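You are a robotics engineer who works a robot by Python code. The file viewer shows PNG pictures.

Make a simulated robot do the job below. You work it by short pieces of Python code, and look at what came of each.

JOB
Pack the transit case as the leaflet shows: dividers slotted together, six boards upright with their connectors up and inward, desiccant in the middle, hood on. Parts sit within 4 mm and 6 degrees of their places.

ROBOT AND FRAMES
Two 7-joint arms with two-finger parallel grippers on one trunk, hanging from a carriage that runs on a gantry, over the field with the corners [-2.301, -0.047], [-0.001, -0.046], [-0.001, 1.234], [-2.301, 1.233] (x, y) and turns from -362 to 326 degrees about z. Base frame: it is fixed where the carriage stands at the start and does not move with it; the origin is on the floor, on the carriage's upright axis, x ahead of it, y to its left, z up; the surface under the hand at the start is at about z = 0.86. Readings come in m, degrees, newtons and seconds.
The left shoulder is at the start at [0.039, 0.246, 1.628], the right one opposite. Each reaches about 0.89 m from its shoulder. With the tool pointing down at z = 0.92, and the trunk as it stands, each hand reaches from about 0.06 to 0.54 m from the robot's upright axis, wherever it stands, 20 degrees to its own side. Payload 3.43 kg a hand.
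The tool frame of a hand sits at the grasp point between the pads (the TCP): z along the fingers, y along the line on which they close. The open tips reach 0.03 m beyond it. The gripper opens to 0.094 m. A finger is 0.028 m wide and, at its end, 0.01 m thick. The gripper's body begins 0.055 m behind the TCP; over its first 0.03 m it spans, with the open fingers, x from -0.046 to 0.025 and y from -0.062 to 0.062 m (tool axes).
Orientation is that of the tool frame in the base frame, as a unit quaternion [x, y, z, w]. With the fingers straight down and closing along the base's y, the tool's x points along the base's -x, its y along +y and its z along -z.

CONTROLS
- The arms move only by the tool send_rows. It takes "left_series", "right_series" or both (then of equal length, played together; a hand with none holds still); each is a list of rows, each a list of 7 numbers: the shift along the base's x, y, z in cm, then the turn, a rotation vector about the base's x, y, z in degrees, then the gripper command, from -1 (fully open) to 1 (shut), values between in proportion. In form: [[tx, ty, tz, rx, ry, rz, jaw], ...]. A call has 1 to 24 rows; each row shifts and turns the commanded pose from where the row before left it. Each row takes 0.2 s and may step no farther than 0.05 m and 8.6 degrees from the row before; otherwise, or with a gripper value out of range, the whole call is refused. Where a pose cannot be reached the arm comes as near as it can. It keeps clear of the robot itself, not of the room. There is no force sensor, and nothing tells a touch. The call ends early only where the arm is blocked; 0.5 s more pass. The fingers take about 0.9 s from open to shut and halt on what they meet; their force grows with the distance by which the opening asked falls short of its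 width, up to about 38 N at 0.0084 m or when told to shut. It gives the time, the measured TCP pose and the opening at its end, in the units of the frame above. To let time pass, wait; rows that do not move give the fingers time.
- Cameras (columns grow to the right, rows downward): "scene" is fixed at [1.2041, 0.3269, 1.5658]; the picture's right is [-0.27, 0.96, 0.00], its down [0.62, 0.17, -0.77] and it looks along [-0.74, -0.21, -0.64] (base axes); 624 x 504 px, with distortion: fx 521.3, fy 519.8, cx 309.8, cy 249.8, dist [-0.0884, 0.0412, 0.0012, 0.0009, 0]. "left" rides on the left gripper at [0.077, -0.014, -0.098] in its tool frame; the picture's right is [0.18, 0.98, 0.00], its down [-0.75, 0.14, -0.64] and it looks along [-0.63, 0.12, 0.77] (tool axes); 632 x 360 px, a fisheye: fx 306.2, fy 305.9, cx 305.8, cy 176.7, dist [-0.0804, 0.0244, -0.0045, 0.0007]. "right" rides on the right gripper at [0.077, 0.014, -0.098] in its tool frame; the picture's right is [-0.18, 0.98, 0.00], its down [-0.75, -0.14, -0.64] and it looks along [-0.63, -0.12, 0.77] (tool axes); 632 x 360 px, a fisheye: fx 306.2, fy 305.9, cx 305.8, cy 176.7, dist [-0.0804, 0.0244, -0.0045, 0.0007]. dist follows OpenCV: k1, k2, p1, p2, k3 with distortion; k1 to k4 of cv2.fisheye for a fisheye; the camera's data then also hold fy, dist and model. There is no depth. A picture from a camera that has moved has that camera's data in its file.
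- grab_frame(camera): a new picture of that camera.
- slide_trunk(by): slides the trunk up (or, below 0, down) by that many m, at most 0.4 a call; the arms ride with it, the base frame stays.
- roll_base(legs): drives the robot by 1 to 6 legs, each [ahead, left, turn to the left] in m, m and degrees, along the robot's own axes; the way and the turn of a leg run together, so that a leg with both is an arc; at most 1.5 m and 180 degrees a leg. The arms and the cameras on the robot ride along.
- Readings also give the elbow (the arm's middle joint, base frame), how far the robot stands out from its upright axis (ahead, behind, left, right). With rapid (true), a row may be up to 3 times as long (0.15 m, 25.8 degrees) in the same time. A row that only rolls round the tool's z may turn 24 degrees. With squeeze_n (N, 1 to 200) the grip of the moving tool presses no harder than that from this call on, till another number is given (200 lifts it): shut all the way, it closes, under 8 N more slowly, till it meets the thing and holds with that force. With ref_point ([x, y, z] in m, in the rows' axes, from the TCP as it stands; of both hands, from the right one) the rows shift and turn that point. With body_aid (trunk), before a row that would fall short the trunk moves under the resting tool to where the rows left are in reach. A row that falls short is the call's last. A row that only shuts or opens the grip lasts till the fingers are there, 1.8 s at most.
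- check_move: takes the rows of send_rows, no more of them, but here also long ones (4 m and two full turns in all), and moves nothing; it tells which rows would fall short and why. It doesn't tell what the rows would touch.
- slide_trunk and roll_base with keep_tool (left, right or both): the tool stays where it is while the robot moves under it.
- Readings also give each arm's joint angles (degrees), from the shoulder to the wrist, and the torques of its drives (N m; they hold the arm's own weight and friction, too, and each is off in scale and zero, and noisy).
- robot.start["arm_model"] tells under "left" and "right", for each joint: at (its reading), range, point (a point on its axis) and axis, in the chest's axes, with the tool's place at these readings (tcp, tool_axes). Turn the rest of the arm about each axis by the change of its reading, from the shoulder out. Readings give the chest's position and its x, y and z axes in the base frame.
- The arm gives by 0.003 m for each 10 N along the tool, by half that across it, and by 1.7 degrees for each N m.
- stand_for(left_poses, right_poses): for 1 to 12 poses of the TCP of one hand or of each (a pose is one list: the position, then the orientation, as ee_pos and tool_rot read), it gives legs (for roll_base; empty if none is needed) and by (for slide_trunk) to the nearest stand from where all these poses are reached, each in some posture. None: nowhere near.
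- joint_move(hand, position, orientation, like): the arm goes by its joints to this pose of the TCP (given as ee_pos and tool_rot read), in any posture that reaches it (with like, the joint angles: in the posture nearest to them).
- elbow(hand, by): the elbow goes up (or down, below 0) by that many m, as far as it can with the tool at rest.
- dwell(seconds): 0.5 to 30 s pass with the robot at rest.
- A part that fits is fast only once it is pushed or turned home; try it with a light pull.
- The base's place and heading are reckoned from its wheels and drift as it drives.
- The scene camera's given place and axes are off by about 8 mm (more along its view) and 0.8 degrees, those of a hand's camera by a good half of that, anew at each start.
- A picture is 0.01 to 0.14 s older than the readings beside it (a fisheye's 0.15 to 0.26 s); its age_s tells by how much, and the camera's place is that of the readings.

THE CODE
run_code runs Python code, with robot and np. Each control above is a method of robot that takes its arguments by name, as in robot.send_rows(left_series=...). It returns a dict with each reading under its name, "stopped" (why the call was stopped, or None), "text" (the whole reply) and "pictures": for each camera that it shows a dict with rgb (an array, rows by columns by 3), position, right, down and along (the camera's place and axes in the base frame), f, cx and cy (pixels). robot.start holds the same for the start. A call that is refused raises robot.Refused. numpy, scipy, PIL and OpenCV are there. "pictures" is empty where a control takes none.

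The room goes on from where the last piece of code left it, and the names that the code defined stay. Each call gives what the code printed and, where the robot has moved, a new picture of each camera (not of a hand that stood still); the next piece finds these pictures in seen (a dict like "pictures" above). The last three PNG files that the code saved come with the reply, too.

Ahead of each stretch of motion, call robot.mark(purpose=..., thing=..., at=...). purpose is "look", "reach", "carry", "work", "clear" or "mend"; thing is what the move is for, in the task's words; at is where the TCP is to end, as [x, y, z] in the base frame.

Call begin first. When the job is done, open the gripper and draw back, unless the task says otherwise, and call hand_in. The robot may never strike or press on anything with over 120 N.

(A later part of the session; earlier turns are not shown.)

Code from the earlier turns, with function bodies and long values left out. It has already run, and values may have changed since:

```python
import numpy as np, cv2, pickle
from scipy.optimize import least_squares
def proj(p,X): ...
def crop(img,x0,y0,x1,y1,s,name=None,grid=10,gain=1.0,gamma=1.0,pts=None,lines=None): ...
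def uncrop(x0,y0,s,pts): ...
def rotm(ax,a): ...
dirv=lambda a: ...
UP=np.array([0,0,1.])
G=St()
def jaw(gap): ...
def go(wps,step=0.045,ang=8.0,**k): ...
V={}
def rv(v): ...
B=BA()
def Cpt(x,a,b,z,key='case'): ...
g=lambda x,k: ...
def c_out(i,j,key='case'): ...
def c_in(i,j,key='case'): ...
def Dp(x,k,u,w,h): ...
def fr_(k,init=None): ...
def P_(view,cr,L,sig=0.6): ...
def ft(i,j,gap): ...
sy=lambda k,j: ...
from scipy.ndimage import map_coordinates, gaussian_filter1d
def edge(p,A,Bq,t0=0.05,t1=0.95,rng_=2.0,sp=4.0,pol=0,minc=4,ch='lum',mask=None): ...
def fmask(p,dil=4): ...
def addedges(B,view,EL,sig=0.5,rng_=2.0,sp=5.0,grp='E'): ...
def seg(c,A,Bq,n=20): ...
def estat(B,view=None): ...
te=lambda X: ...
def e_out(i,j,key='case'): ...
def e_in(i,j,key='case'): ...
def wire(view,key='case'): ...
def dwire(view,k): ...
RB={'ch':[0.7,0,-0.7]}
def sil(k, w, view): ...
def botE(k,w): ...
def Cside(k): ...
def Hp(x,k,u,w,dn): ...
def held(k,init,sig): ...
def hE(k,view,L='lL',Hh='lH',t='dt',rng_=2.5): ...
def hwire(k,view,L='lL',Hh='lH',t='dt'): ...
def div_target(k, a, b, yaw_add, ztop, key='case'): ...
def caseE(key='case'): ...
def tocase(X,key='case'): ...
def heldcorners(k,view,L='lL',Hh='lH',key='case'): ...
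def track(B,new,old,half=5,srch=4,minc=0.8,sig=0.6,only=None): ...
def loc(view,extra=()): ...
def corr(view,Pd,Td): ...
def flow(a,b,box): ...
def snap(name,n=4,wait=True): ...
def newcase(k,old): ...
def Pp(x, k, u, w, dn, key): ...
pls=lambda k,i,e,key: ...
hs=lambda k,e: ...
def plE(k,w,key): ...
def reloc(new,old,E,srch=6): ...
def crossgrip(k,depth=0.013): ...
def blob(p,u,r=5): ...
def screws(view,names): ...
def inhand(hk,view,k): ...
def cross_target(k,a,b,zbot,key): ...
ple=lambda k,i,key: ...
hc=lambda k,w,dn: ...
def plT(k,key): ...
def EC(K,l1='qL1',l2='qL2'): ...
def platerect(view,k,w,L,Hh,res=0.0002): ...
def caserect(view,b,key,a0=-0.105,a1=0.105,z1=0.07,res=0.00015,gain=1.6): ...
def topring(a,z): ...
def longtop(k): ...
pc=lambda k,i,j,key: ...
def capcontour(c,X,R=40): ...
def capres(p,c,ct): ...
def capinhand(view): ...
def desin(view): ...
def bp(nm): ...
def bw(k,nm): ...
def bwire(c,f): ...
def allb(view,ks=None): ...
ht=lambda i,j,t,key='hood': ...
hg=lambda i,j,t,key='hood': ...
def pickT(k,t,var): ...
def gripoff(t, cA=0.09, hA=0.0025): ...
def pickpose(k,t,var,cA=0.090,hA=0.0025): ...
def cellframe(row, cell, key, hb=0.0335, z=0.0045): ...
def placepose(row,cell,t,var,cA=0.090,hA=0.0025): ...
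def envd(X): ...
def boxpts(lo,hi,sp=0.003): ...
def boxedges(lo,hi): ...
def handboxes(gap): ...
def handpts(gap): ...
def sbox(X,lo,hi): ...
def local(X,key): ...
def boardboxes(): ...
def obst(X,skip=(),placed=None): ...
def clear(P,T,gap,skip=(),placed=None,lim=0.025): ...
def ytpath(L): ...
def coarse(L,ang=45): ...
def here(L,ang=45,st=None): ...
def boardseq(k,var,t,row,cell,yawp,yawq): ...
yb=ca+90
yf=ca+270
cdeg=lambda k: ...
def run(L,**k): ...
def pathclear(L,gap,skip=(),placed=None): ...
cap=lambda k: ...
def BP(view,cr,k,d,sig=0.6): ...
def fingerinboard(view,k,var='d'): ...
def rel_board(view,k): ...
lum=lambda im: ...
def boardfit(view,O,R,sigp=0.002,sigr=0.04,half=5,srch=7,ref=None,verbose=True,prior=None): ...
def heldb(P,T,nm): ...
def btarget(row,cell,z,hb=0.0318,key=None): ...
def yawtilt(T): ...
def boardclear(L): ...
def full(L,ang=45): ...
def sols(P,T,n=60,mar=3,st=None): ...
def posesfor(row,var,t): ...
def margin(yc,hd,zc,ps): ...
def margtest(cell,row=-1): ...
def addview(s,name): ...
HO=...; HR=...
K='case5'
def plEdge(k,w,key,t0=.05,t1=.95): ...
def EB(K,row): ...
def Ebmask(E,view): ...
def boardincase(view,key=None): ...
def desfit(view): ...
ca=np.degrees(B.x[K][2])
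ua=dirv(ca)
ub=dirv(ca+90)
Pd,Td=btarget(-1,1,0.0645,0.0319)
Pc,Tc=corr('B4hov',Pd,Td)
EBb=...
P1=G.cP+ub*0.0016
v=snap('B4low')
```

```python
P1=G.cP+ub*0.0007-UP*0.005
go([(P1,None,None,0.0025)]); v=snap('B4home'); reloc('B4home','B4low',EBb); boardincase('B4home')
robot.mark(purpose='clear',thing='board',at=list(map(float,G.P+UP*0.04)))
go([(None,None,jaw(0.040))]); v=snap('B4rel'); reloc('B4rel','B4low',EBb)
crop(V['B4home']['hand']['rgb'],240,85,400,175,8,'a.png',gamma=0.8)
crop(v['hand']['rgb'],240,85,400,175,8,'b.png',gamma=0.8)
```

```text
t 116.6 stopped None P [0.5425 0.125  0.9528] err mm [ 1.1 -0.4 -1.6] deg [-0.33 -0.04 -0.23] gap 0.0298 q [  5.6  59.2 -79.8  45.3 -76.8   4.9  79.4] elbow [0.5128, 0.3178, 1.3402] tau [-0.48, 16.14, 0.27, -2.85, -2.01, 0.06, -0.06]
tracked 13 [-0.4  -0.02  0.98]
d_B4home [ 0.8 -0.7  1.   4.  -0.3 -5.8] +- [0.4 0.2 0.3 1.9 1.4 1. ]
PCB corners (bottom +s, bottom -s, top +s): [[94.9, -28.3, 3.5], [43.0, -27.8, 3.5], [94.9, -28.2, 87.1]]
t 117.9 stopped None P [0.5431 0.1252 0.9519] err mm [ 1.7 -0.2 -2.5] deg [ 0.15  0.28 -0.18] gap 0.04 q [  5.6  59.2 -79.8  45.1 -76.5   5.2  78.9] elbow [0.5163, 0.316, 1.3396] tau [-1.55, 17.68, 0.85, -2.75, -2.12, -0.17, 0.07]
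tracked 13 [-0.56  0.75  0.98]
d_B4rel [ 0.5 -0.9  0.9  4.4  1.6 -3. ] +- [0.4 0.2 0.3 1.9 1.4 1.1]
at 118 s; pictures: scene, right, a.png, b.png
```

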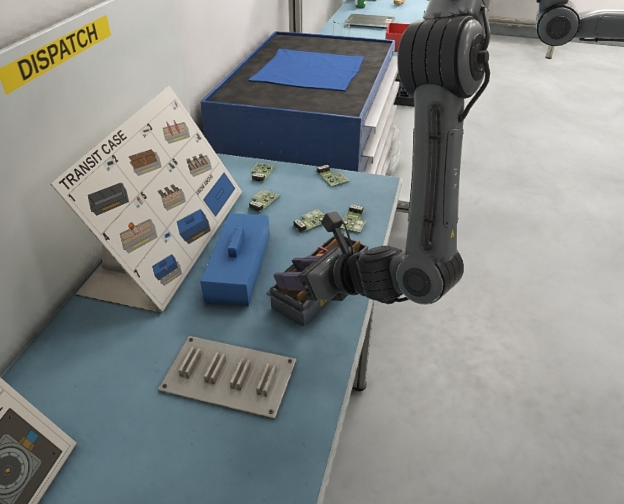

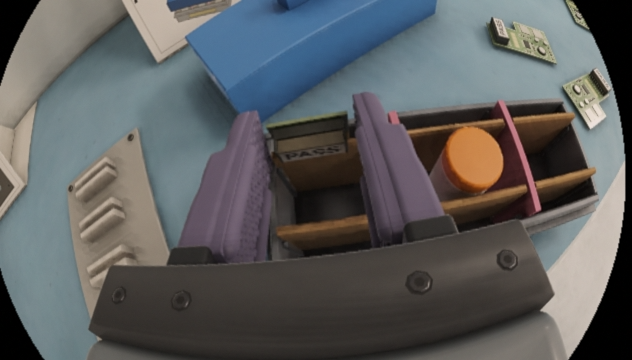

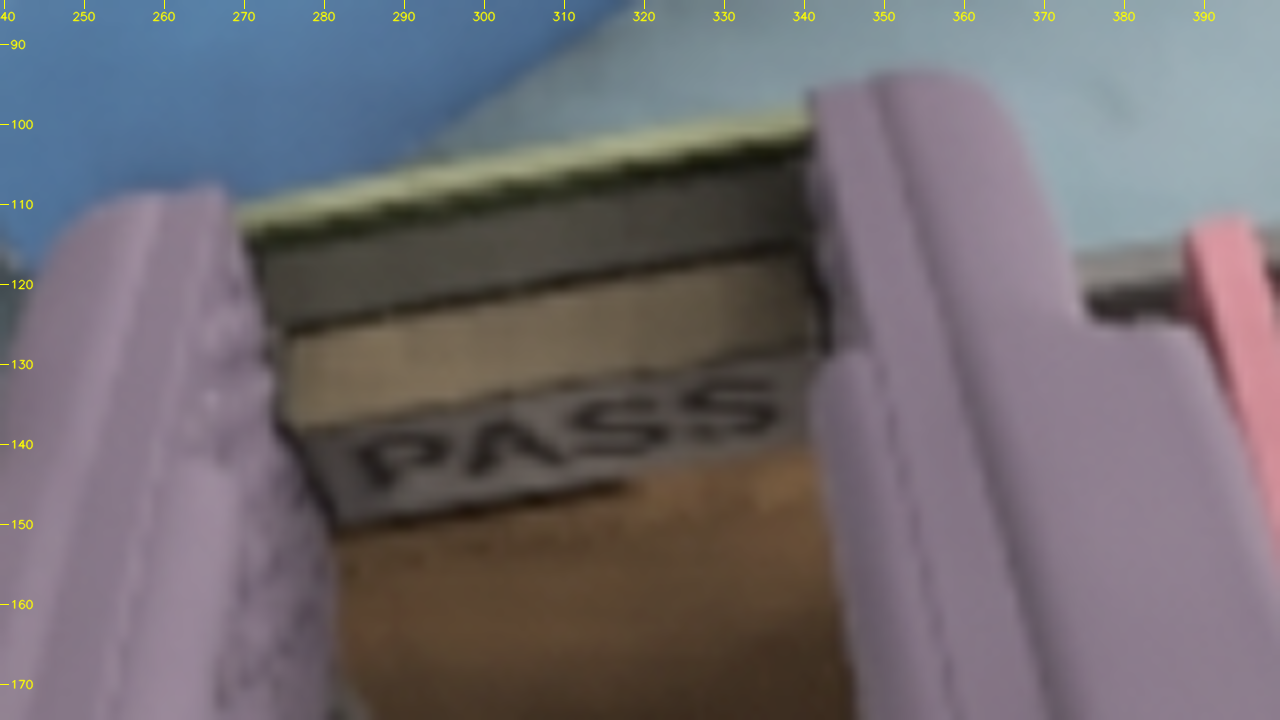

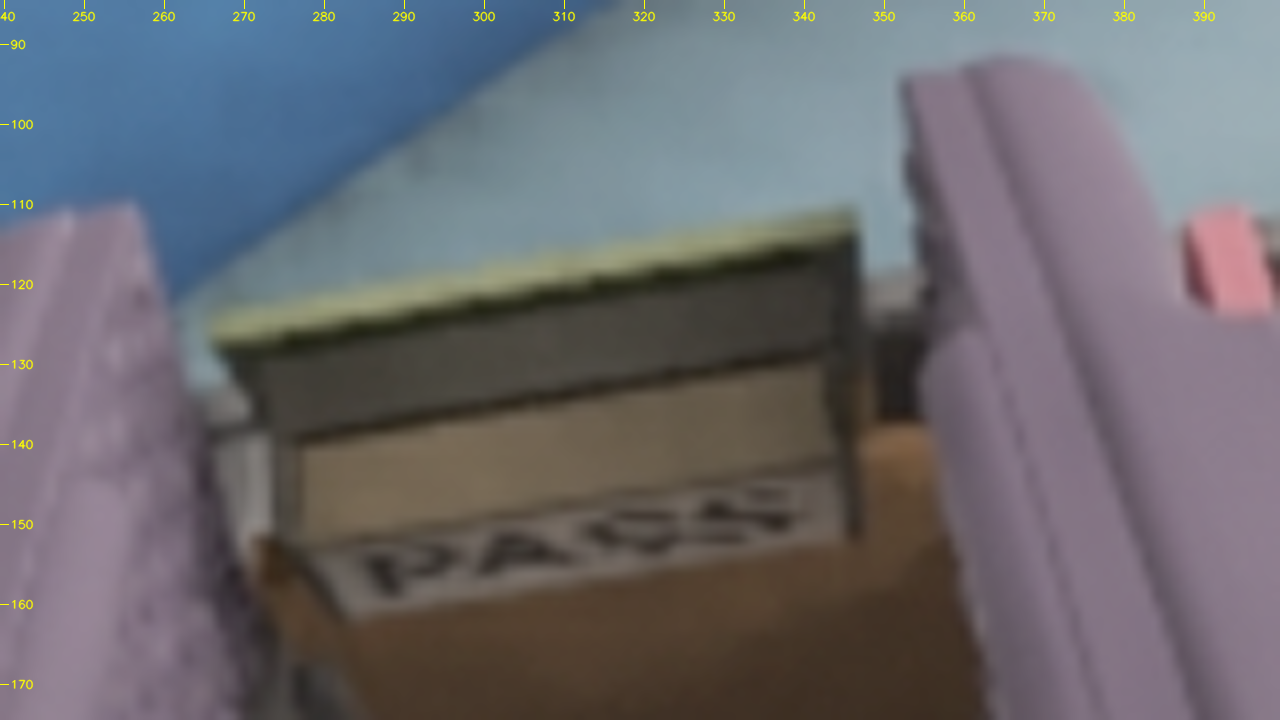

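```python
def settled(view,cr,pts,row,cell,e0=None,key=None,verbose=True):
    # fit along-offset, bottom offset, lean and yaw of a board standing on the floor
    c=B.cam(view); O,R=cellframe(row,cell,key or K,0.0318,0.004)
    def pose(p): 
        R1=R@rotm((1,0,0),p[3])@rotm((0,1,0),-p[2]); piv=np.array([0,0,0.0035]); return O+R@(piv+[p[4],p[0],p[1]])-R1@piv,R1
    def f(p):
        O1,R1=pose(p); r=[(proj(c,O1+R1@np.array(bp(n)(B.x) if isinstance(n,str) else n))[0]-uncrop(*cr,uv)[0])/0.5 for n,uv in pts]
        return np.r_[np.ravel(r),(p[1]-(e0 or 0))/(0.0003 if e0 is not None else 0.002),p[4]/0.001]
    p=least_squares(f,np.zeros(5),x_scale=[1e-3,1e-3,1e-2,1e-2,1e-3]).x; O1,R1=pose(p)
    mid=tocase(O1+R1@[0.042,0,0.0035],key or K)*1000; top=tocase(O1+R1@[0.0836,0,0.0035],key or K)*1000
    print('lean %.2f yaw %.2f bottom inward %.1f dz %.1f | mid'%(np.degrees(p[2]),np.degrees(p[3]),p[1]*1000,p[4]*1000),np.round(mid,1),'top',np.round(top,1),'rms',np.round(0.5*np.sqrt(np.mean(f(p)[:-2]**2)),2)); return p
W2=g(B.x,'bW')/2; TP=(g(B.x,'bL'),W2,0.0032); TM=(g(B.x,'bL'),W2-g(B.x,'bN'),0.0032)
ptsB4=[(TP,(208,331)),(TM,(857,218)),('k++',(282,551)),('k+-',(853,462)),('k--',(864,537)),('k-+',(334,622))]
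settled('B4rel',(240,85,8),ptsB4,-1,1,e0=0.0002); settled('B4rel',(240,85,8),ptsB4,-1,1)
crop(V['L2hov']['hand']['rgb'],0,215,130,320,10,'a.png',grid=0)
crop(V['L1hov']['hand']['rgb'],0,205,130,310,10,'b.png',grid=0)
```

```text
lean 5.36 yaw -0.13 bottom inward 0.2 dz -0.5 | mid [ 69.1 -24.2  45.3] top [ 69.1 -20.3  86.8] rms 0.34
lean 5.82 yaw -0.13 bottom inward -0.5 dz -0.4 | mid [ 69.1 -24.5  45.4] top [ 69.1 -20.3  86.8] rms 0.33
at 118 s; pictures: a.png, b.png
```

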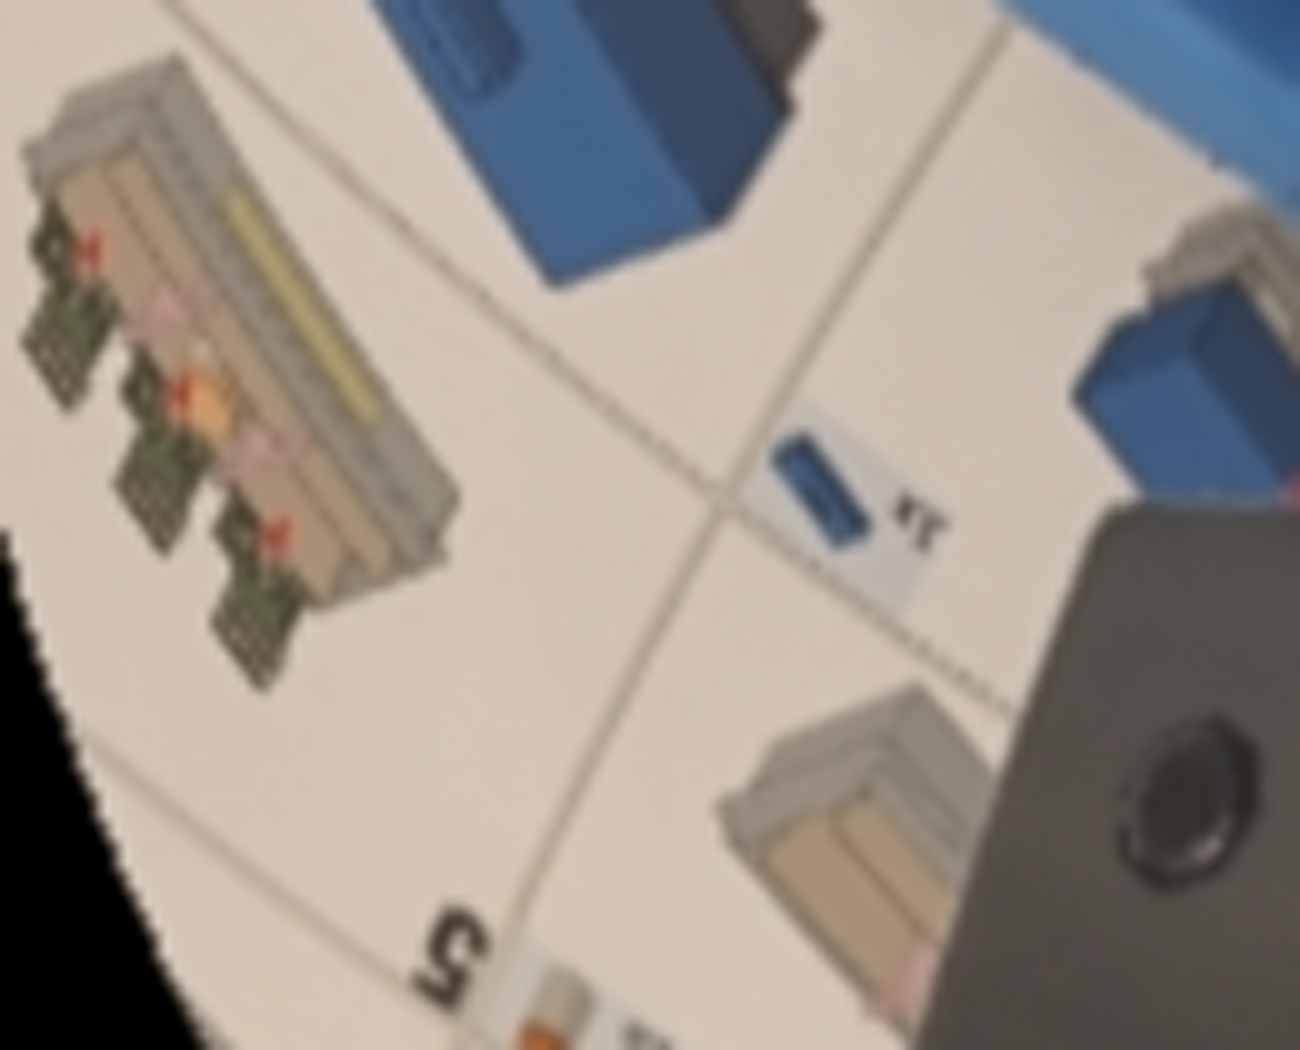

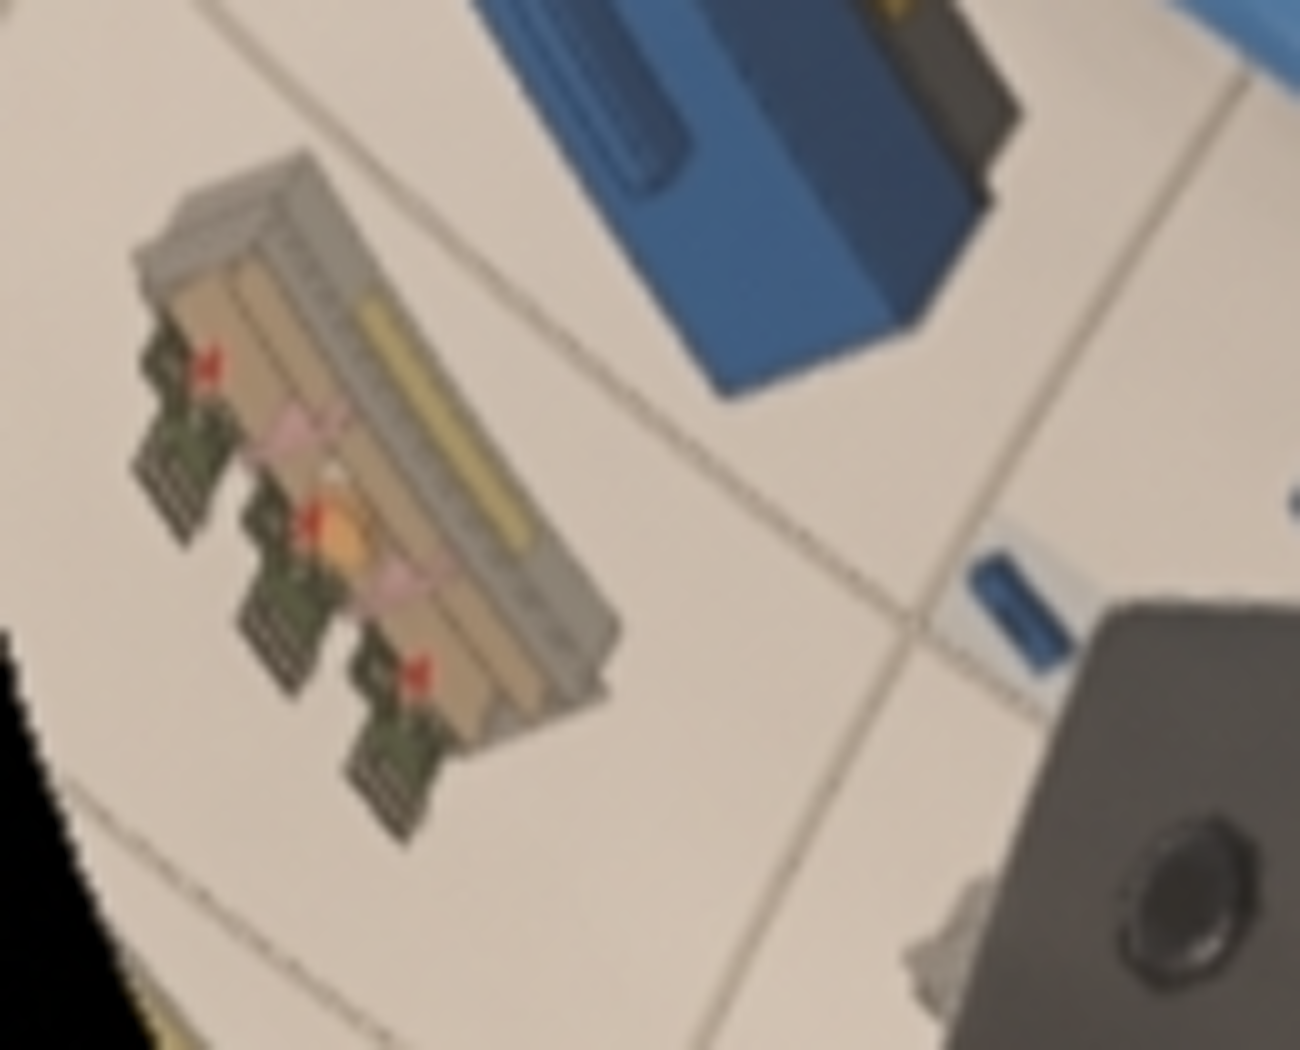

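```python
import inspect
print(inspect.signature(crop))
v='B4rel'
print(V[v].keys())
from PIL import Image
Image.fromarray(V[v]['hand']['rgb'] if isinstance(V[v]['hand'],dict) else V[v]['hand']).resize((1264,720),Image.LANCZOS).save('h.png')
Image.fromarray(V[v]['scene']['rgb']).resize((1248,1008),Image.LANCZOS).save('s.png')
print(G.P,G.cP,G.yt,K,B.x[K])
```

```text
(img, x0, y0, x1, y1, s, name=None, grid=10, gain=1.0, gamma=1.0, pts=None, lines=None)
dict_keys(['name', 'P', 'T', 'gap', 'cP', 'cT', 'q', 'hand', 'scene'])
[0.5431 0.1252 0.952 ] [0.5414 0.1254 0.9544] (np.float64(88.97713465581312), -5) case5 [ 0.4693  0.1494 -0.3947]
at 118 s; pictures: h.png, s.png
```

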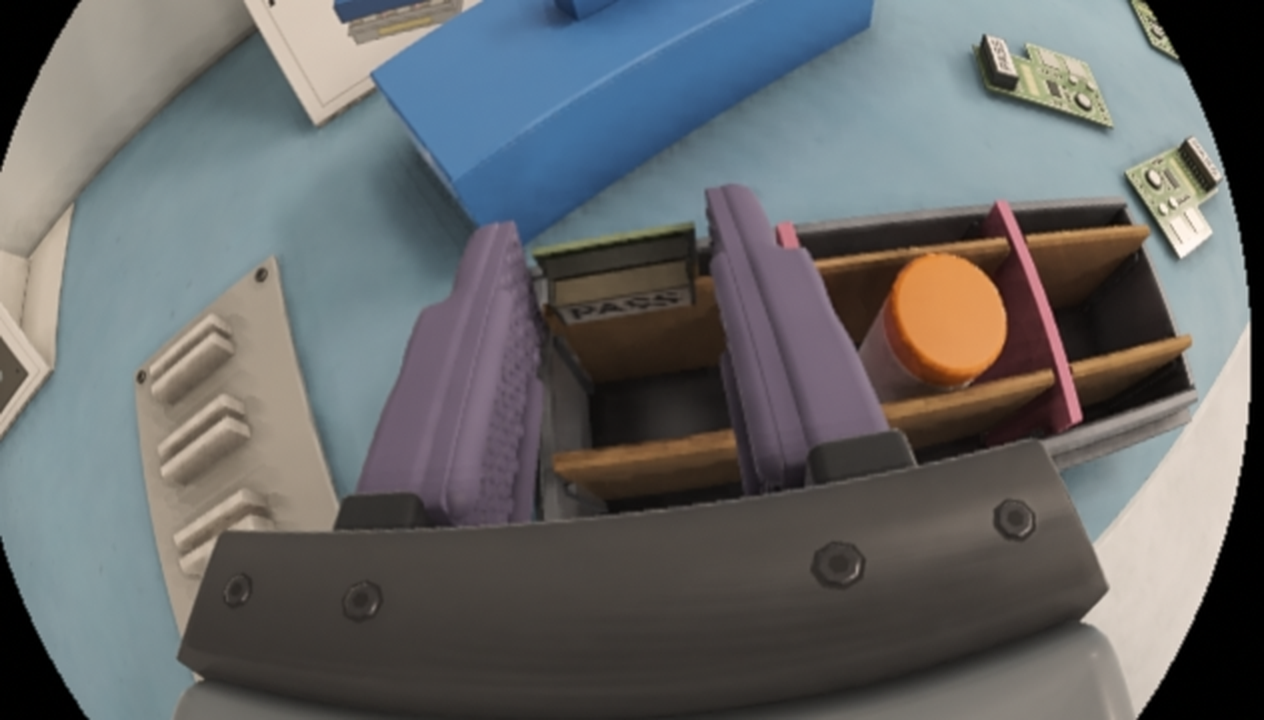

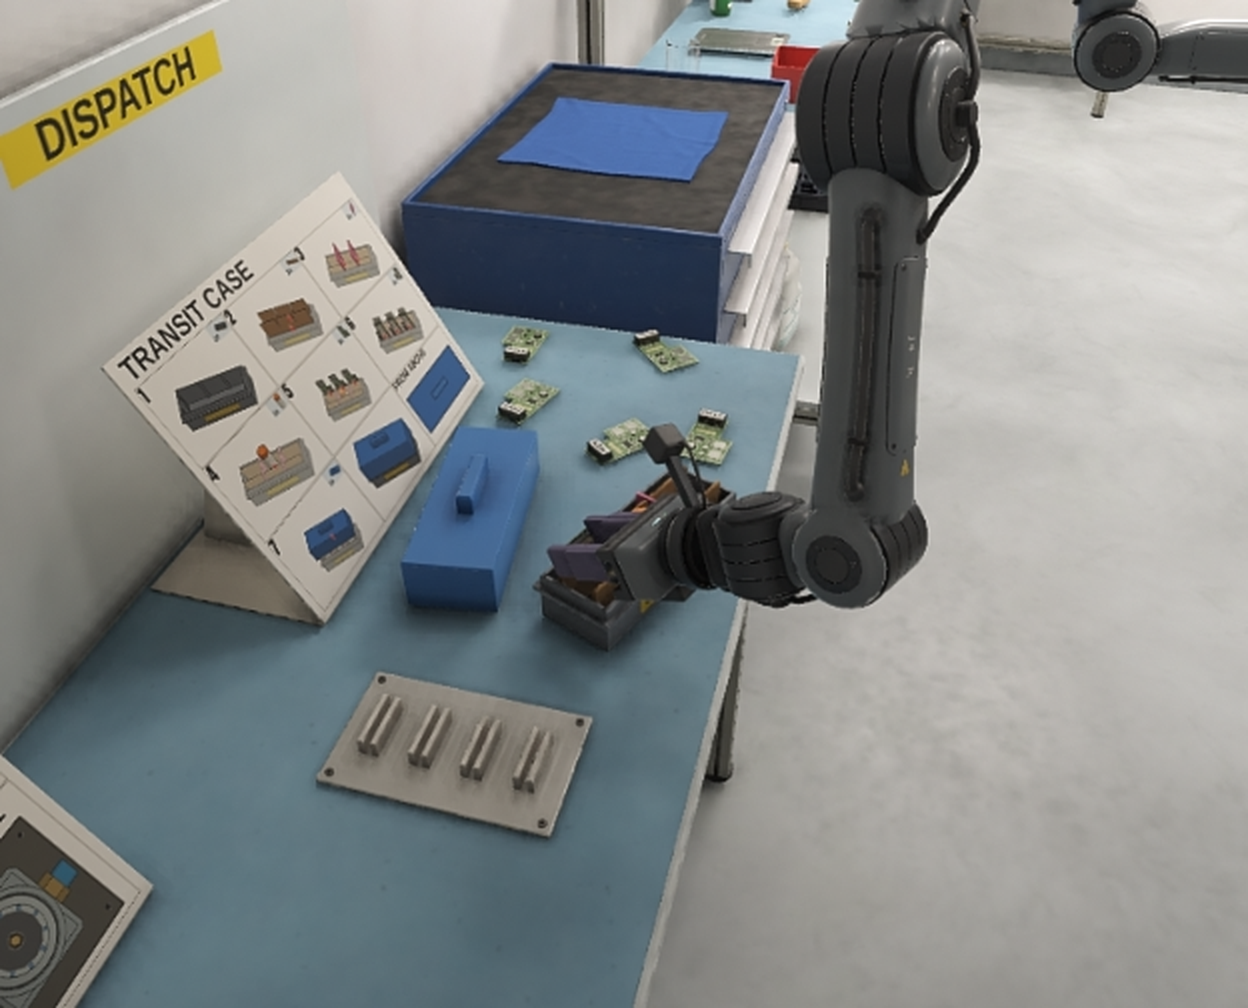

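```python
def img(v): 
    h=V[v]['hand']; return h['rgb'] if isinstance(h,dict) else h
ims=[cv2.resize(img(v)[60:260,200:440],None,fx=3,fy=3,interpolation=cv2.INTER_CUBIC) for v in ['B4at','B4up','B4home','B4rel']]
Image.fromarray(np.vstack([np.hstack(ims[:2]),np.hstack(ims[2:])])).save('h.png')
for v in ['B4up','B4hov','B4in','B4low','B4home']:
    try:
        O,R=boardfit(v,HO,HR)
    except Exception as e: print(v,e)
for v in ['B4hov','B4in','B4low','B4home']: boardincase(v)
print(HO,HR)
B.show([k for k in B.x if k.startswith('b') or k.startswith('k') or k.startswith('cap')])
```

```text
B4up n 12 ncc 0.95 rms px 0.22 shift mm [-0.3  0.  -0.1] deg [-0.03 -0.06  0.36]
B4hov n 8 ncc 0.94 rms px 0.25 shift mm [ 0. -0.  0.] deg [-0.18 -0.   -0.06]
B4in n 8 ncc 0.93 rms px 0.62 shift mm [-0. -0. -0.] deg [-0.19 -0.15 -0.16]
B4low n 5 ncc 0.86 rms px 0.02 shift mm [ 0.2  0.1 -0.2] deg [ 0.73 -4.91 -1.54]
B4home n 5 ncc 0.80 rms px 0.05 shift mm [0.8 0.1 0.1] deg [ 1.59 -5.54 -3.71]
PCB corners (bottom +s, bottom -s, top +s): [[95.1, -26.8, 66.3], [43.2, -27.1, 66.1], [94.9, -26.7, 149.9]]
PCB corners (bottom +s, bottom -s, top +s): [[94.3, -30.0, 45.1], [42.5, -29.8, 45.0], [94.2, -30.1, 128.7]]
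PCB corners (bottom +s, bottom -s, top +s): [[94.4, -29.0, 8.7], [42.6, -28.7, 8.6], [94.4, -29.2, 92.2]]
PCB corners (bottom +s, bottom -s, top +s): [[94.9, -28.3, 3.5], [43.0, -27.8, 3.5], [94.9, -28.2, 87.1]]
[-0.062   0.0093  0.0753] [[ 0.8793 -0.0136 -0.4761]
 [-0.0121 -0.9999  0.0062]
 [-0.4762  0.0003 -0.8794]]
bL [83.6] +- 
bW [51.9] +- 
bN [35.] +- 
bS [46.1] +- 
bt [4.] +- 
kc [74.] +- 
ks [8.7] +- 
kl [15.4] +- 
kw [6.2] +- 
kh [15.1] +- 
cap [19.  15.3  7.1] +-
at 118 s; pictures: h.png
```

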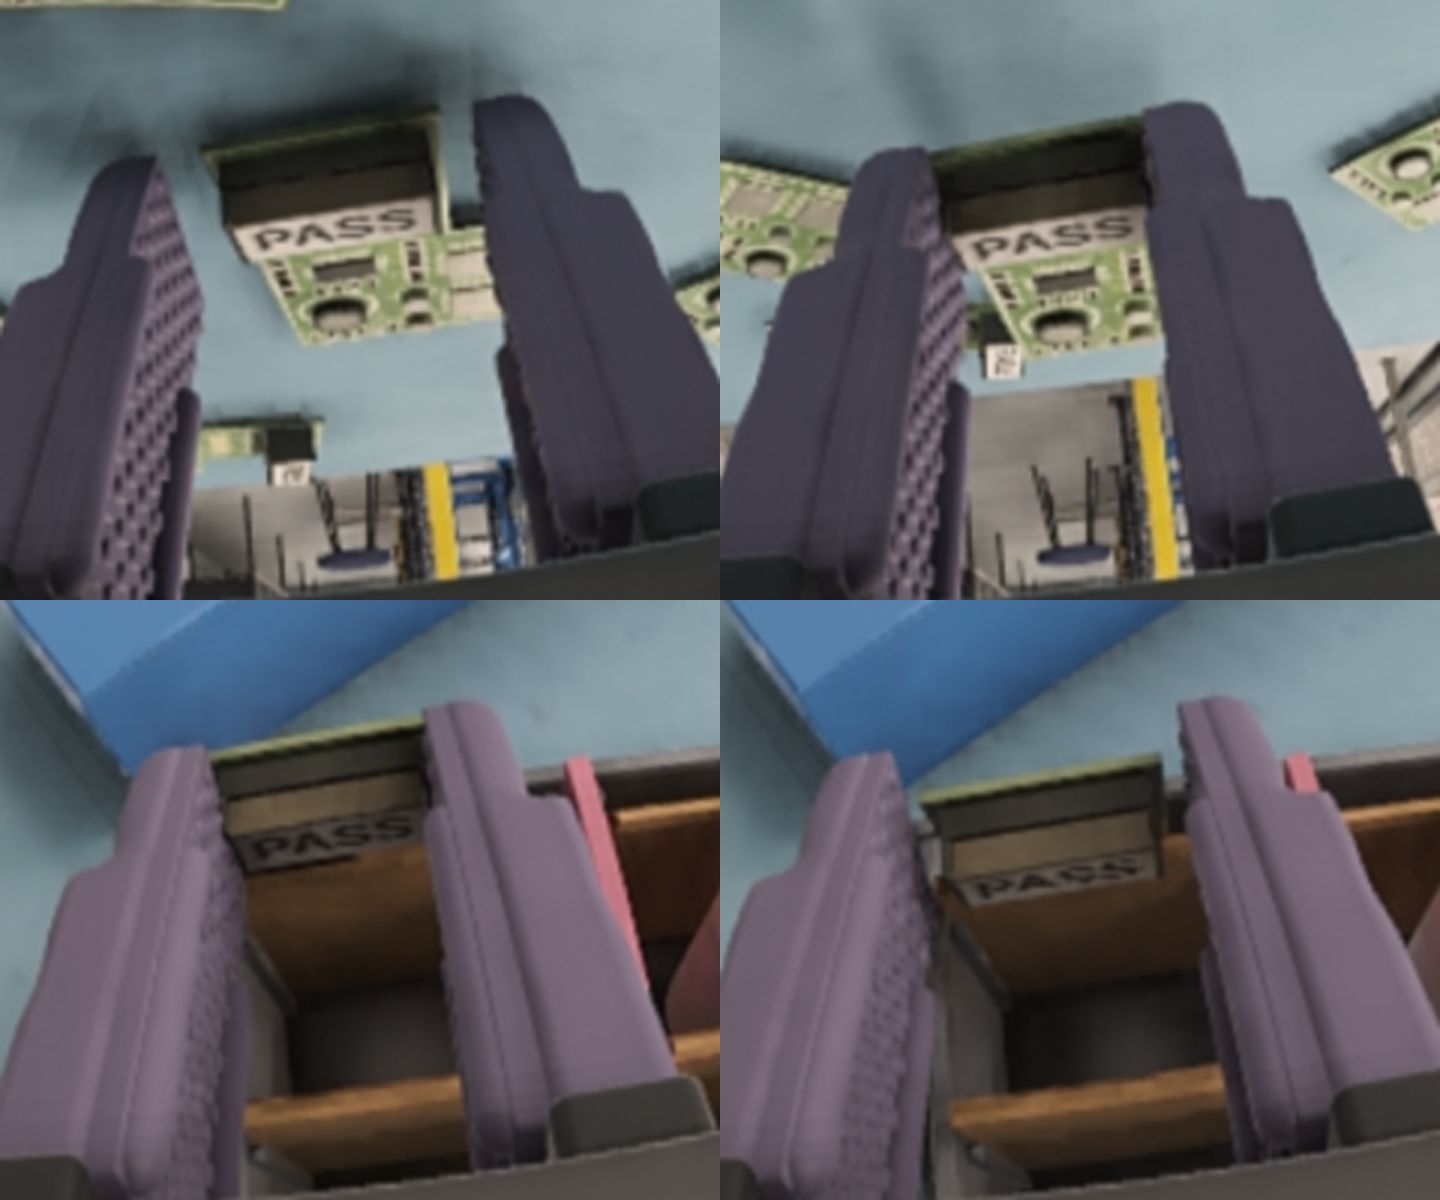

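```python
Pt,Tt=B.tool('B4rel')
print(corr('B4rel',Pt,Tt)[0],G.cP,Pt, yawtilt(Tt), yawtilt(G.cT), yawtilt(G.T))
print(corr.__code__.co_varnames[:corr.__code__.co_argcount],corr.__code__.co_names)
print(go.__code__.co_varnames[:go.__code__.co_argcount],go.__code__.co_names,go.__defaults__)
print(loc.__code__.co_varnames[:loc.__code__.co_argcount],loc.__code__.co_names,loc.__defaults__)
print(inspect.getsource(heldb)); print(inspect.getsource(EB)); print(EBb)
print(TP,TM, ua, ub, yb, yf)
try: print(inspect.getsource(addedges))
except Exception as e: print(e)
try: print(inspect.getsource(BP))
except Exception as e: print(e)
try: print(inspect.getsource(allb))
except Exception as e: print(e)
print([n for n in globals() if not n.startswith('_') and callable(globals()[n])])
```

```text
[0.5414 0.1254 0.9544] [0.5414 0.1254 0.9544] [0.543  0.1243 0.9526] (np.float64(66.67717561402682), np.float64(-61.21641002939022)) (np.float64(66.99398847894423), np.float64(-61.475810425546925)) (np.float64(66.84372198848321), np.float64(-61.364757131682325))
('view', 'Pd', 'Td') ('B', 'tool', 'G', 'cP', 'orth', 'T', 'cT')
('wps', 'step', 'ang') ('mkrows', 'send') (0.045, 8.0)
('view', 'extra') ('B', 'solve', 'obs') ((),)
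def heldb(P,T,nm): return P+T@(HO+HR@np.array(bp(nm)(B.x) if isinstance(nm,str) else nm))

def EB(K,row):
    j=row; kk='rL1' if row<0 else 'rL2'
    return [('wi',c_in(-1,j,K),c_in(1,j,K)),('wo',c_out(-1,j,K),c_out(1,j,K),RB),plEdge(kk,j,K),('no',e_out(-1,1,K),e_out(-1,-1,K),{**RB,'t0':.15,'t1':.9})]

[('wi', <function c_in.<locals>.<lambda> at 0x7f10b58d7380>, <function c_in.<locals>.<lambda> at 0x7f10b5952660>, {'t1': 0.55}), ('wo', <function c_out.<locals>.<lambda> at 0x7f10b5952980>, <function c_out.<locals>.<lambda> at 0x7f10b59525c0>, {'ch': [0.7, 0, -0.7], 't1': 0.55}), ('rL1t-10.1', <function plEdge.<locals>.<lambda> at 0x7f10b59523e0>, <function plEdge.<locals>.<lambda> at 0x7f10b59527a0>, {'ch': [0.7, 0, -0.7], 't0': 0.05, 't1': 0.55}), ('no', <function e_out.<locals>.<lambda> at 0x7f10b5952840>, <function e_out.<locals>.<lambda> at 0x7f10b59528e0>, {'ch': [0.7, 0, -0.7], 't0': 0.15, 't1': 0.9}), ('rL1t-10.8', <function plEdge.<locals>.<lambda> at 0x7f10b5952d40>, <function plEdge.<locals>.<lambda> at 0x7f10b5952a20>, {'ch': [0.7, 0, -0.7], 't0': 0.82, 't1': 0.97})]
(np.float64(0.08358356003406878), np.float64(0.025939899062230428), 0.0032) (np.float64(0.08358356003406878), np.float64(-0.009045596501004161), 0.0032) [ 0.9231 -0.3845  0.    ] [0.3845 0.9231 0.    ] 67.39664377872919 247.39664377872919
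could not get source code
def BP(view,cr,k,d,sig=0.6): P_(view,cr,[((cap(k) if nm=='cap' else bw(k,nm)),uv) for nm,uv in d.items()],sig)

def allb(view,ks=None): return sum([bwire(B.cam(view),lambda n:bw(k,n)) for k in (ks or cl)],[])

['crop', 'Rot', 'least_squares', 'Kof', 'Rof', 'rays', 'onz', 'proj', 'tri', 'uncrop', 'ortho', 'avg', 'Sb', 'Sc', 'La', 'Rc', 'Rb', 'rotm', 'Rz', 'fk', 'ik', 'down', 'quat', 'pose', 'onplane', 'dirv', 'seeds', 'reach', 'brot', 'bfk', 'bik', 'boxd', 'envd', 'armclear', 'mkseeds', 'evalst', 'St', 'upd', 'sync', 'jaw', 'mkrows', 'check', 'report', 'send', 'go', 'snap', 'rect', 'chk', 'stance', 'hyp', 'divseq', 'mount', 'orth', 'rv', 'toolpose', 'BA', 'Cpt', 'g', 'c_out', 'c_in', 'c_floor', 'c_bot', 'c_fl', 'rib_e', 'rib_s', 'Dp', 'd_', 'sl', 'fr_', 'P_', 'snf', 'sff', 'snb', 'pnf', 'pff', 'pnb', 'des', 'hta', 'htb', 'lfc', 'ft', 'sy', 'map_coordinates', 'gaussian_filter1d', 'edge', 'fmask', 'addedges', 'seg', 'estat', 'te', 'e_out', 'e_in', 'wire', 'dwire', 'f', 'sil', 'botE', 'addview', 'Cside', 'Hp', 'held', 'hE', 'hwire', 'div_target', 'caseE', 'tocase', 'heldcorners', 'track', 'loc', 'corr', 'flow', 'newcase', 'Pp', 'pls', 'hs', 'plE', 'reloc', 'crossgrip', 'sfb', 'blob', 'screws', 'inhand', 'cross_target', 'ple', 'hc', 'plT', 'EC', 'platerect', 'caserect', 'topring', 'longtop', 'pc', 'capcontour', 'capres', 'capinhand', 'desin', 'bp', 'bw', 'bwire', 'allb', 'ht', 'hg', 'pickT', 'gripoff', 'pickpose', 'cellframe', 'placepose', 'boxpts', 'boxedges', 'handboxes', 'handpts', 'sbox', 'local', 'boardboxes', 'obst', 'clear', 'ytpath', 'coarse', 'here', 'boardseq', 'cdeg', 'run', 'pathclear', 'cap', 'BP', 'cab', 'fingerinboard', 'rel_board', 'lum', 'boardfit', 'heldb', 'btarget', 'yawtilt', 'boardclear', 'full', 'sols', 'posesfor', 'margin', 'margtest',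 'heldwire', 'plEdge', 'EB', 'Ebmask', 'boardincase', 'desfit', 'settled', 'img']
at 118 s; pictures: none, as the robot has not moved
```

```python
Pn=G.cP+ub*0.0078-ua*0.0004+UP*0.0002
robot.mark(purpose='mend',thing='board (far cell of the back row)',at=[float(v) for v in Pn])
go([(Pn,G.cT,jaw(0.040)),(Pn,G.cT,jaw(0.040)),(Pn,G.cT,1.0)],squeeze_n=22)
snap('B4re',wait=False)
print('moved',np.round(np.array([ua,ub,UP])@(V['B4re']['P']-V['B4rel']['P'])*1000,1),'gap',G.gap,yawtilt(G.T))
ims=[cv2.resize(img(v)[60:260,200:440],None,fx=3,fy=3,interpolation=cv2.INTER_CUBIC) for v in ['B4home','B4re']]
Image.fromarray(np.hstack(ims)).save('h.png')
```

```text
t 120.5 stopped None P [0.5439 0.1327 0.9529] err mm [-0.2 -0.1 -1.7] deg [ 0.17  0.25 -0.1 ] gap 0.0299 q [  8.7  58.5 -84.4  44.3 -76.2   7.6  79.5] elbow [0.5141, 0.3246, 1.3392] tau [-0.38, 17.08, 0.74, -3.14, -2.21, -0.17, 0.02]
moved [-2.1  7.2  0.9] gap 0.0299 (np.float64(66.89822380292127), np.float64(-61.41369224086517))
at 121 s; pictures: scene, right, h.png
```

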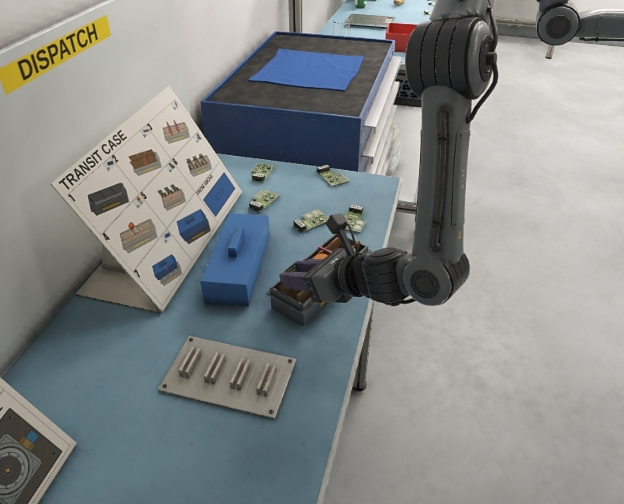

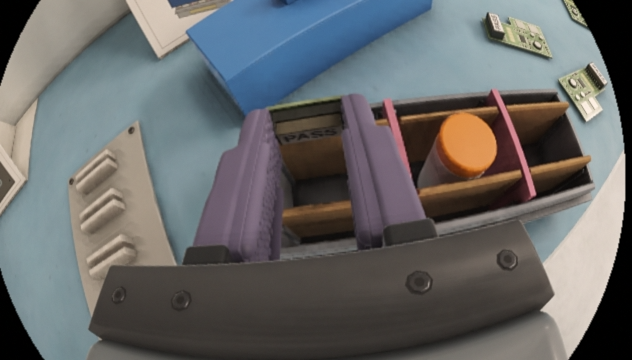

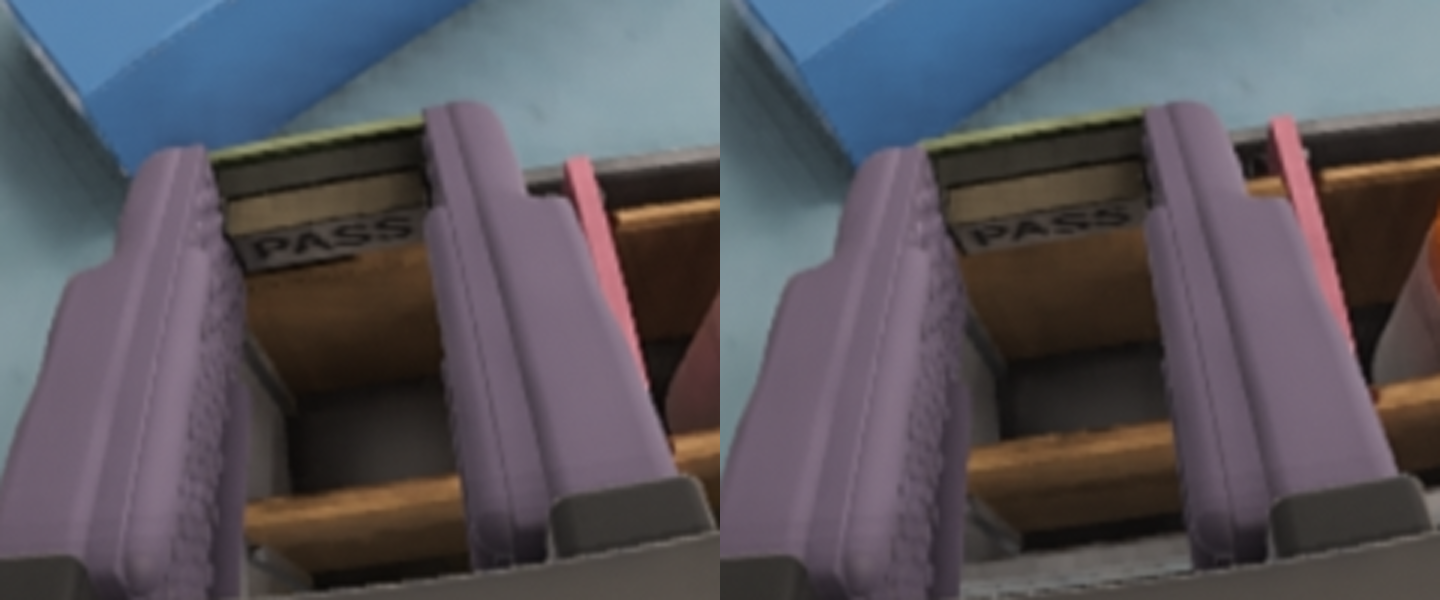

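```python
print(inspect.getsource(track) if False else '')
for v in ['B4home','B4rel']: print(v, 'd_'+v in B.x and np.round(B.x['d_'+v]*1000,2))
t=track(B,'B4re','B4home',srch=6); print(len(t),t.mean(0)); loc('B4re'); B.show(['d_B4re'])
# profile across the connector: angle within the board's c-h plane as seen from the camera
def prof(view,O,R,s0=0.0,s1=0.018):
    c=B.handcam(np.zeros(3),np.eye(3),base=V[view]['hand']); I=lum(c['rgb']).astype(np.float32); o=(c['position']-O)@R
    an=np.radians(np.arange(-8,8,0.02)); d0=np.array([0.078,0.010])-o[[0,2]]; a0=np.arctan2(d0[1],d0[0]); r=np.linalg.norm(d0); out=[]
    for s in np.linspace(s0,s1,19):
        X=np.c_[o[0]+r*np.cos(a0+an),np.full(len(an),s),o[2]+r*np.sin(a0+an)]; u=proj(c,X@R.T+O).astype(np.float32)
        out.append(cv2.remap(I,u[:,0][None],u[:,1][None],cv2.INTER_CUBIC)[0])
    ang=lambda p:np.degrees((np.arctan2(p[1]-o[2],p[0]-o[0])-a0+np.pi)%(2*np.pi)-np.pi)
    return np.degrees(an),np.mean(out,0),ang,o
import matplotlib; matplotlib.use('Agg')
```

```text
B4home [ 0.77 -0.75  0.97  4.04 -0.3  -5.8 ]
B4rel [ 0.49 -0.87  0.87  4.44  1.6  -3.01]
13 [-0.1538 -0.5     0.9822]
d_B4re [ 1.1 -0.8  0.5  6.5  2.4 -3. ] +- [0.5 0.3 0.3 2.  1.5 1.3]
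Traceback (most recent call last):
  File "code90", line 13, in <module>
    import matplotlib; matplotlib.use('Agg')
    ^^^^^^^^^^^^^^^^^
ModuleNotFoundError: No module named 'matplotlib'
at 121 s; pictures: none, as the robot has not moved
```

```python
def plot(cur,file,W=1400,Hh=500,marks=()):
    im=np.full((Hh,W,3),255,np.uint8); xs=np.concatenate([c[0] for c in cur]); ys=np.concatenate([c[1] for c in cur]); x0,x1,y0,y1=xs.min(),xs.max(),ys.min(),ys.max()
    X=lambda x:((np.array(x)-x0)/(x1-x0)*(W-40)+20); Y=lambda y:(Hh-30-(np.array(y)-y0)/(y1-y0)*(Hh-50))
    for t_ in np.arange(np.ceil(x0),x1,1): cv2.line(im,(int(X(t_)),0),(int(X(t_)),Hh-20),(225,225,225),1); cv2.putText(im,'%g'%t_,(int(X(t_))-8,Hh-5),0,0.45,(0,0,0),1)
    for m in marks: cv2.line(im,(int(X(m)),0),(int(X(m)),Hh-20),(0,160,0),1)
    for c,col in zip(cur,[(220,0,0),(0,0,220),(0,0,0),(200,120,0)]): cv2.polylines(im,[np.c_[X(c[0]),Y(c[1])].astype(np.int32)],False,col,1,cv2.LINE_AA)
    Image.fromarray(im).save(file)
a1,p1,ang,o=prof('B4home',HO,HR); a2,p2,_,_=prof('B4re',HO,HR); a3,p3,_,_=prof('B4in',HO,HR)
mk=[ang(p) for p in [(0.0836,0.0024),(0.0836,0.004),(0.0802,0.004),(0.0802,0.0151),(0.0678,0.0151)]]; print(np.round(mk,2),o)
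plot([(a1,p1),(a2,p2),(a3,p3)],'h.png',marks=mk)
```

```text
[ 4.02  3.46  2.64 -1.41 -3.94] [ 0.1926 -0.0035  0.0805]
at 121 s; pictures: h.png
```

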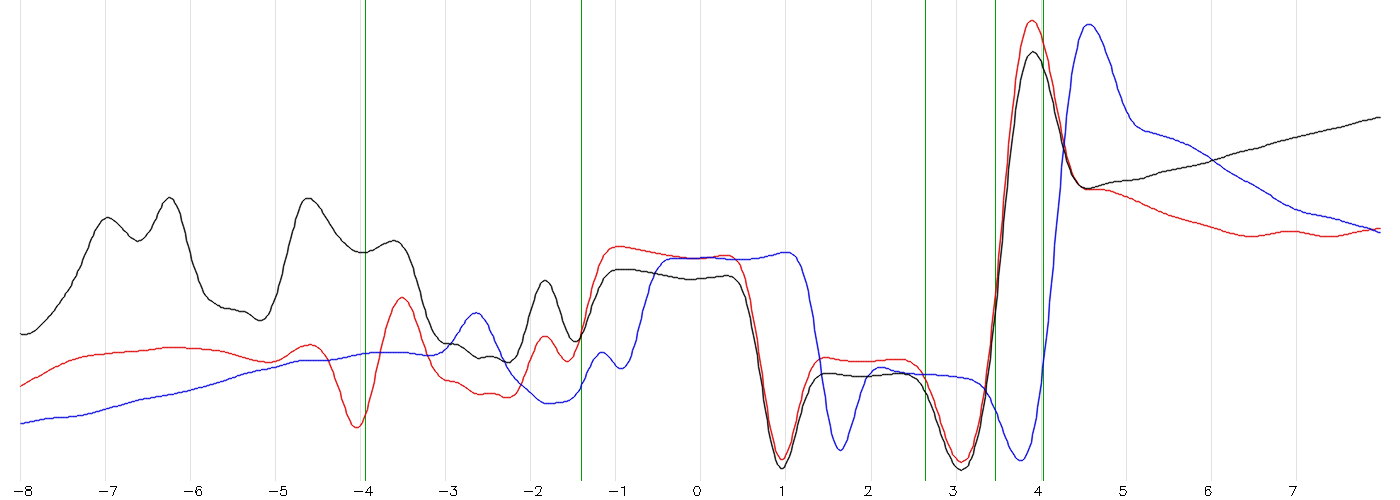

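```python
def faces():
    ss=np.arange(-0.003,0.0205,0.00025)
    lab=np.array([(c,s,0.0151) for c in np.arange(0.0690,0.0795,0.0003) for s in ss])
    top=np.array([(0.0802,s,h) for h in np.arange(0.0045,0.0148,0.0003) for s in ss[::3]])
    edg=np.array([(0.0836,s,h) for h in np.arange(0.0028,0.0056,0.0002) for s in ss[::3]])
    return [lab,top,edg]
FC=faces()
def samp(view,O,R,sig=0.0):
    c=B.handcam(np.zeros(3),np.eye(3),base=V[view]['hand']); I=lum(c['rgb']).astype(np.float32); out=[]
    for X in FC:
        u=proj(c,X@R.T+O); v=map_coordinates(I,[u[:,1],u[:,0]],order=3); out.append((v-v.mean())/v.std())
    return out
def connfit(view,ref,O0,R0,p0=None,dc=None):
    tp=samp(ref,O0,R0); piv=np.array([0.074,0.0087,0.01])
    def pose(p): R1=R0@rv(p[3:]); return O0+R0@(piv+p[:3])-R1@piv,R1
    def f(p):
        s=samp(view,*pose(p)); return np.r_[np.concatenate([(a-b)*w for a,b,w in zip(s,tp,(1,1,1))]),[] if dc is None else [(p[0]-dc)/0.0001]]
    so=least_squares(f,np.zeros(6) if p0 is None else p0,x_scale=[1e-3]*3+[1e-2]*3,diff_step=None,jac='3-point'); p=so.x
    print(view,'vs',ref,'shift',np.round(p[:3]*1000,2),'deg',np.round(np.degrees(p[3:]),2),'rms %.3f'%np.sqrt(np.mean(so.fun**2))); return pose(p)
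for th in (3,5):
    O2,R2=connfit('B4re','B4home',HO,HR,p0=np.array([-0.0012,0,-0.0027,0,-np.radians(th),0]))
    Pt,Tt=B.tool('B4re'); print([np.round(tocase(Pt+Tt@(O2+R2@p),K)*1000,1).tolist() for p in ((0,0.026,0.0035),(0,-0.026,0.0035),(0.0836,0,0.0035))])
O3,R3=connfit('B4rel','B4home',HO,HR,p0=np.array([-0.0008,0,0.007,0,-np.radians(5.4),0]))
Pt,Tt=B.tool('B4rel'); print([np.round(tocase(Pt+Tt@(O3+R3@p),K)*1000,1).tolist() for p in ((0,0.026,0.0035),(0,-0.026,0.0035),(0.0836,0,0.0035))])
_=connfit('B4low','B4home',HO,HR); _=connfit('B4in','B4home',HO,HR)
```

```text
B4re vs B4home shift [-0.27  0.11 -2.5 ] deg [ 0.65 -4.25 -2.12] rms 0.387
[[96.6, -26.9, 3.9], [44.6, -27.2, 2.4], [68.2, -21.4, 86.5]]
B4re vs B4home shift [-0.27  0.11 -2.5 ] deg [ 0.65 -4.25 -2.12] rms 0.387
[[96.6, -26.9, 3.9], [44.6, -27.2, 2.4], [68.2, -21.4, 86.5]]
B4rel vs B4home shift [-0.18  0.14  6.42] deg [ 0.91 -4.78 -1.74] rms 0.454
[[96.9, -26.9, 3.2], [44.9, -27.5, 2.0], [68.9, -20.7, 85.9]]
B4low vs B4home shift [-0.07  0.02 -0.05] deg [ 0.25 -0.23 -0.21] rms 0.111
B4in vs B4home shift [-0.1   0.01 -0.02] deg [0.15 0.29 0.04] rms 0.160
at 121 s; pictures: none, as the robot has not moved
```

```python
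piv=np.array([0.074,0.0087,0.01]); R2=HR@rv([0,-np.radians(4.45),0]); O2=HO+HR@(piv+[-0.0004,0.0001,-0.0025])-R2@piv
HO0,HR0=HO.copy(),HR.copy(); HO,HR=O2,R2
boardincase('B4re')
def btarget2(row,cell,z,b=0.0268,lean=0.0,key=None,da=0.0):
    # b: distance of the board's face (h=3.5 mm) from the case's middle at the foot; lean inward in degrees
    O,R=cellframe(row,cell,key or K,b+0.0035,z); O=O+ua*(da+cell*0.0002); R1=R@rotm((0,1,0),-np.radians(lean)); pv=np.array([0,0,0.0035]); O=O+R@pv-R1@pv
    T=R1@HR.T; return O-T@HO,T
Pd,Td=btarget2(-1,1,0.0065,0.0266,1.8); Pt,Tt=B.tool('B4re'); print(np.round(np.array([ua,ub,UP])@(Pd-Pt)*1000,1),yawtilt(Td),yawtilt(Tt))
print(tocase(Pd+Td@(HO+HR@[0.0836,0,0.0035]),K)*1000)
```

```text
PCB corners (bottom +s, bottom -s, top +s): [[93.7, -27.4, 3.1], [41.8, -27.1, 3.6], [94.5, -21.4, 86.5]]
[-0.6 -2.9  4.8] (np.float64(67.00020993251594), np.float64(-58.91399223455593)) (np.float64(66.7006404947471), np.float64(-61.18560597798338))
[ 68.2    -23.9741  90.0587]
at 121 s; pictures: none, as the robot has not moved
```

```python
Pd,Td=btarget2(-1,1,0.0055,0.0266,1.8); Pc,Tc=corr('B4re',Pd,Td)
robot.mark(purpose='mend',thing='board (far cell of the back row)',at=[float(v) for v in Pc])
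go([(Pc,Tc,1.0)])
snap('B4re2'); t=track(B,'B4re2','B4re',srch=6); print(len(t),t.mean(0)); loc('B4re2'); B.show(['d_B4re2'])
boardincase('B4re2'); _=connfit('B4re2','B4re',HO,HR)
```

```text
t 121.2 stopped None P [0.5416 0.1307 0.9549] err mm [-0.8  0.4 -3.5] deg [-0.27 -0.01 -0.01] gap 0.0299 q [  6.5  62.5 -82.2  52.  -73.4   5.4  83.6] elbow [0.5265, 0.313, 1.3587] tau [-0.92, 17.42, 0.33, -3.19, -2.35, -0.03, -0.11]
13 [-0.4615  0.6154  0.9795]
d_B4re2 [ 1.1 -0.7  1.6  5.5  2.3 -2.4] +- [0.4 0.3 0.3 2.  1.5 1.2]
PCB corners (bottom +s, bottom -s, top +s): [[94.9, -27.2, 5.2], [43.0, -27.4, 4.8], [94.3, -24.2, 88.8]]
B4re2 vs B4re shift [0.04 0.02 0.01] deg [ 0.17 -0.1  -0.22] rms 0.151
at 122 s; pictures: scene, right
```

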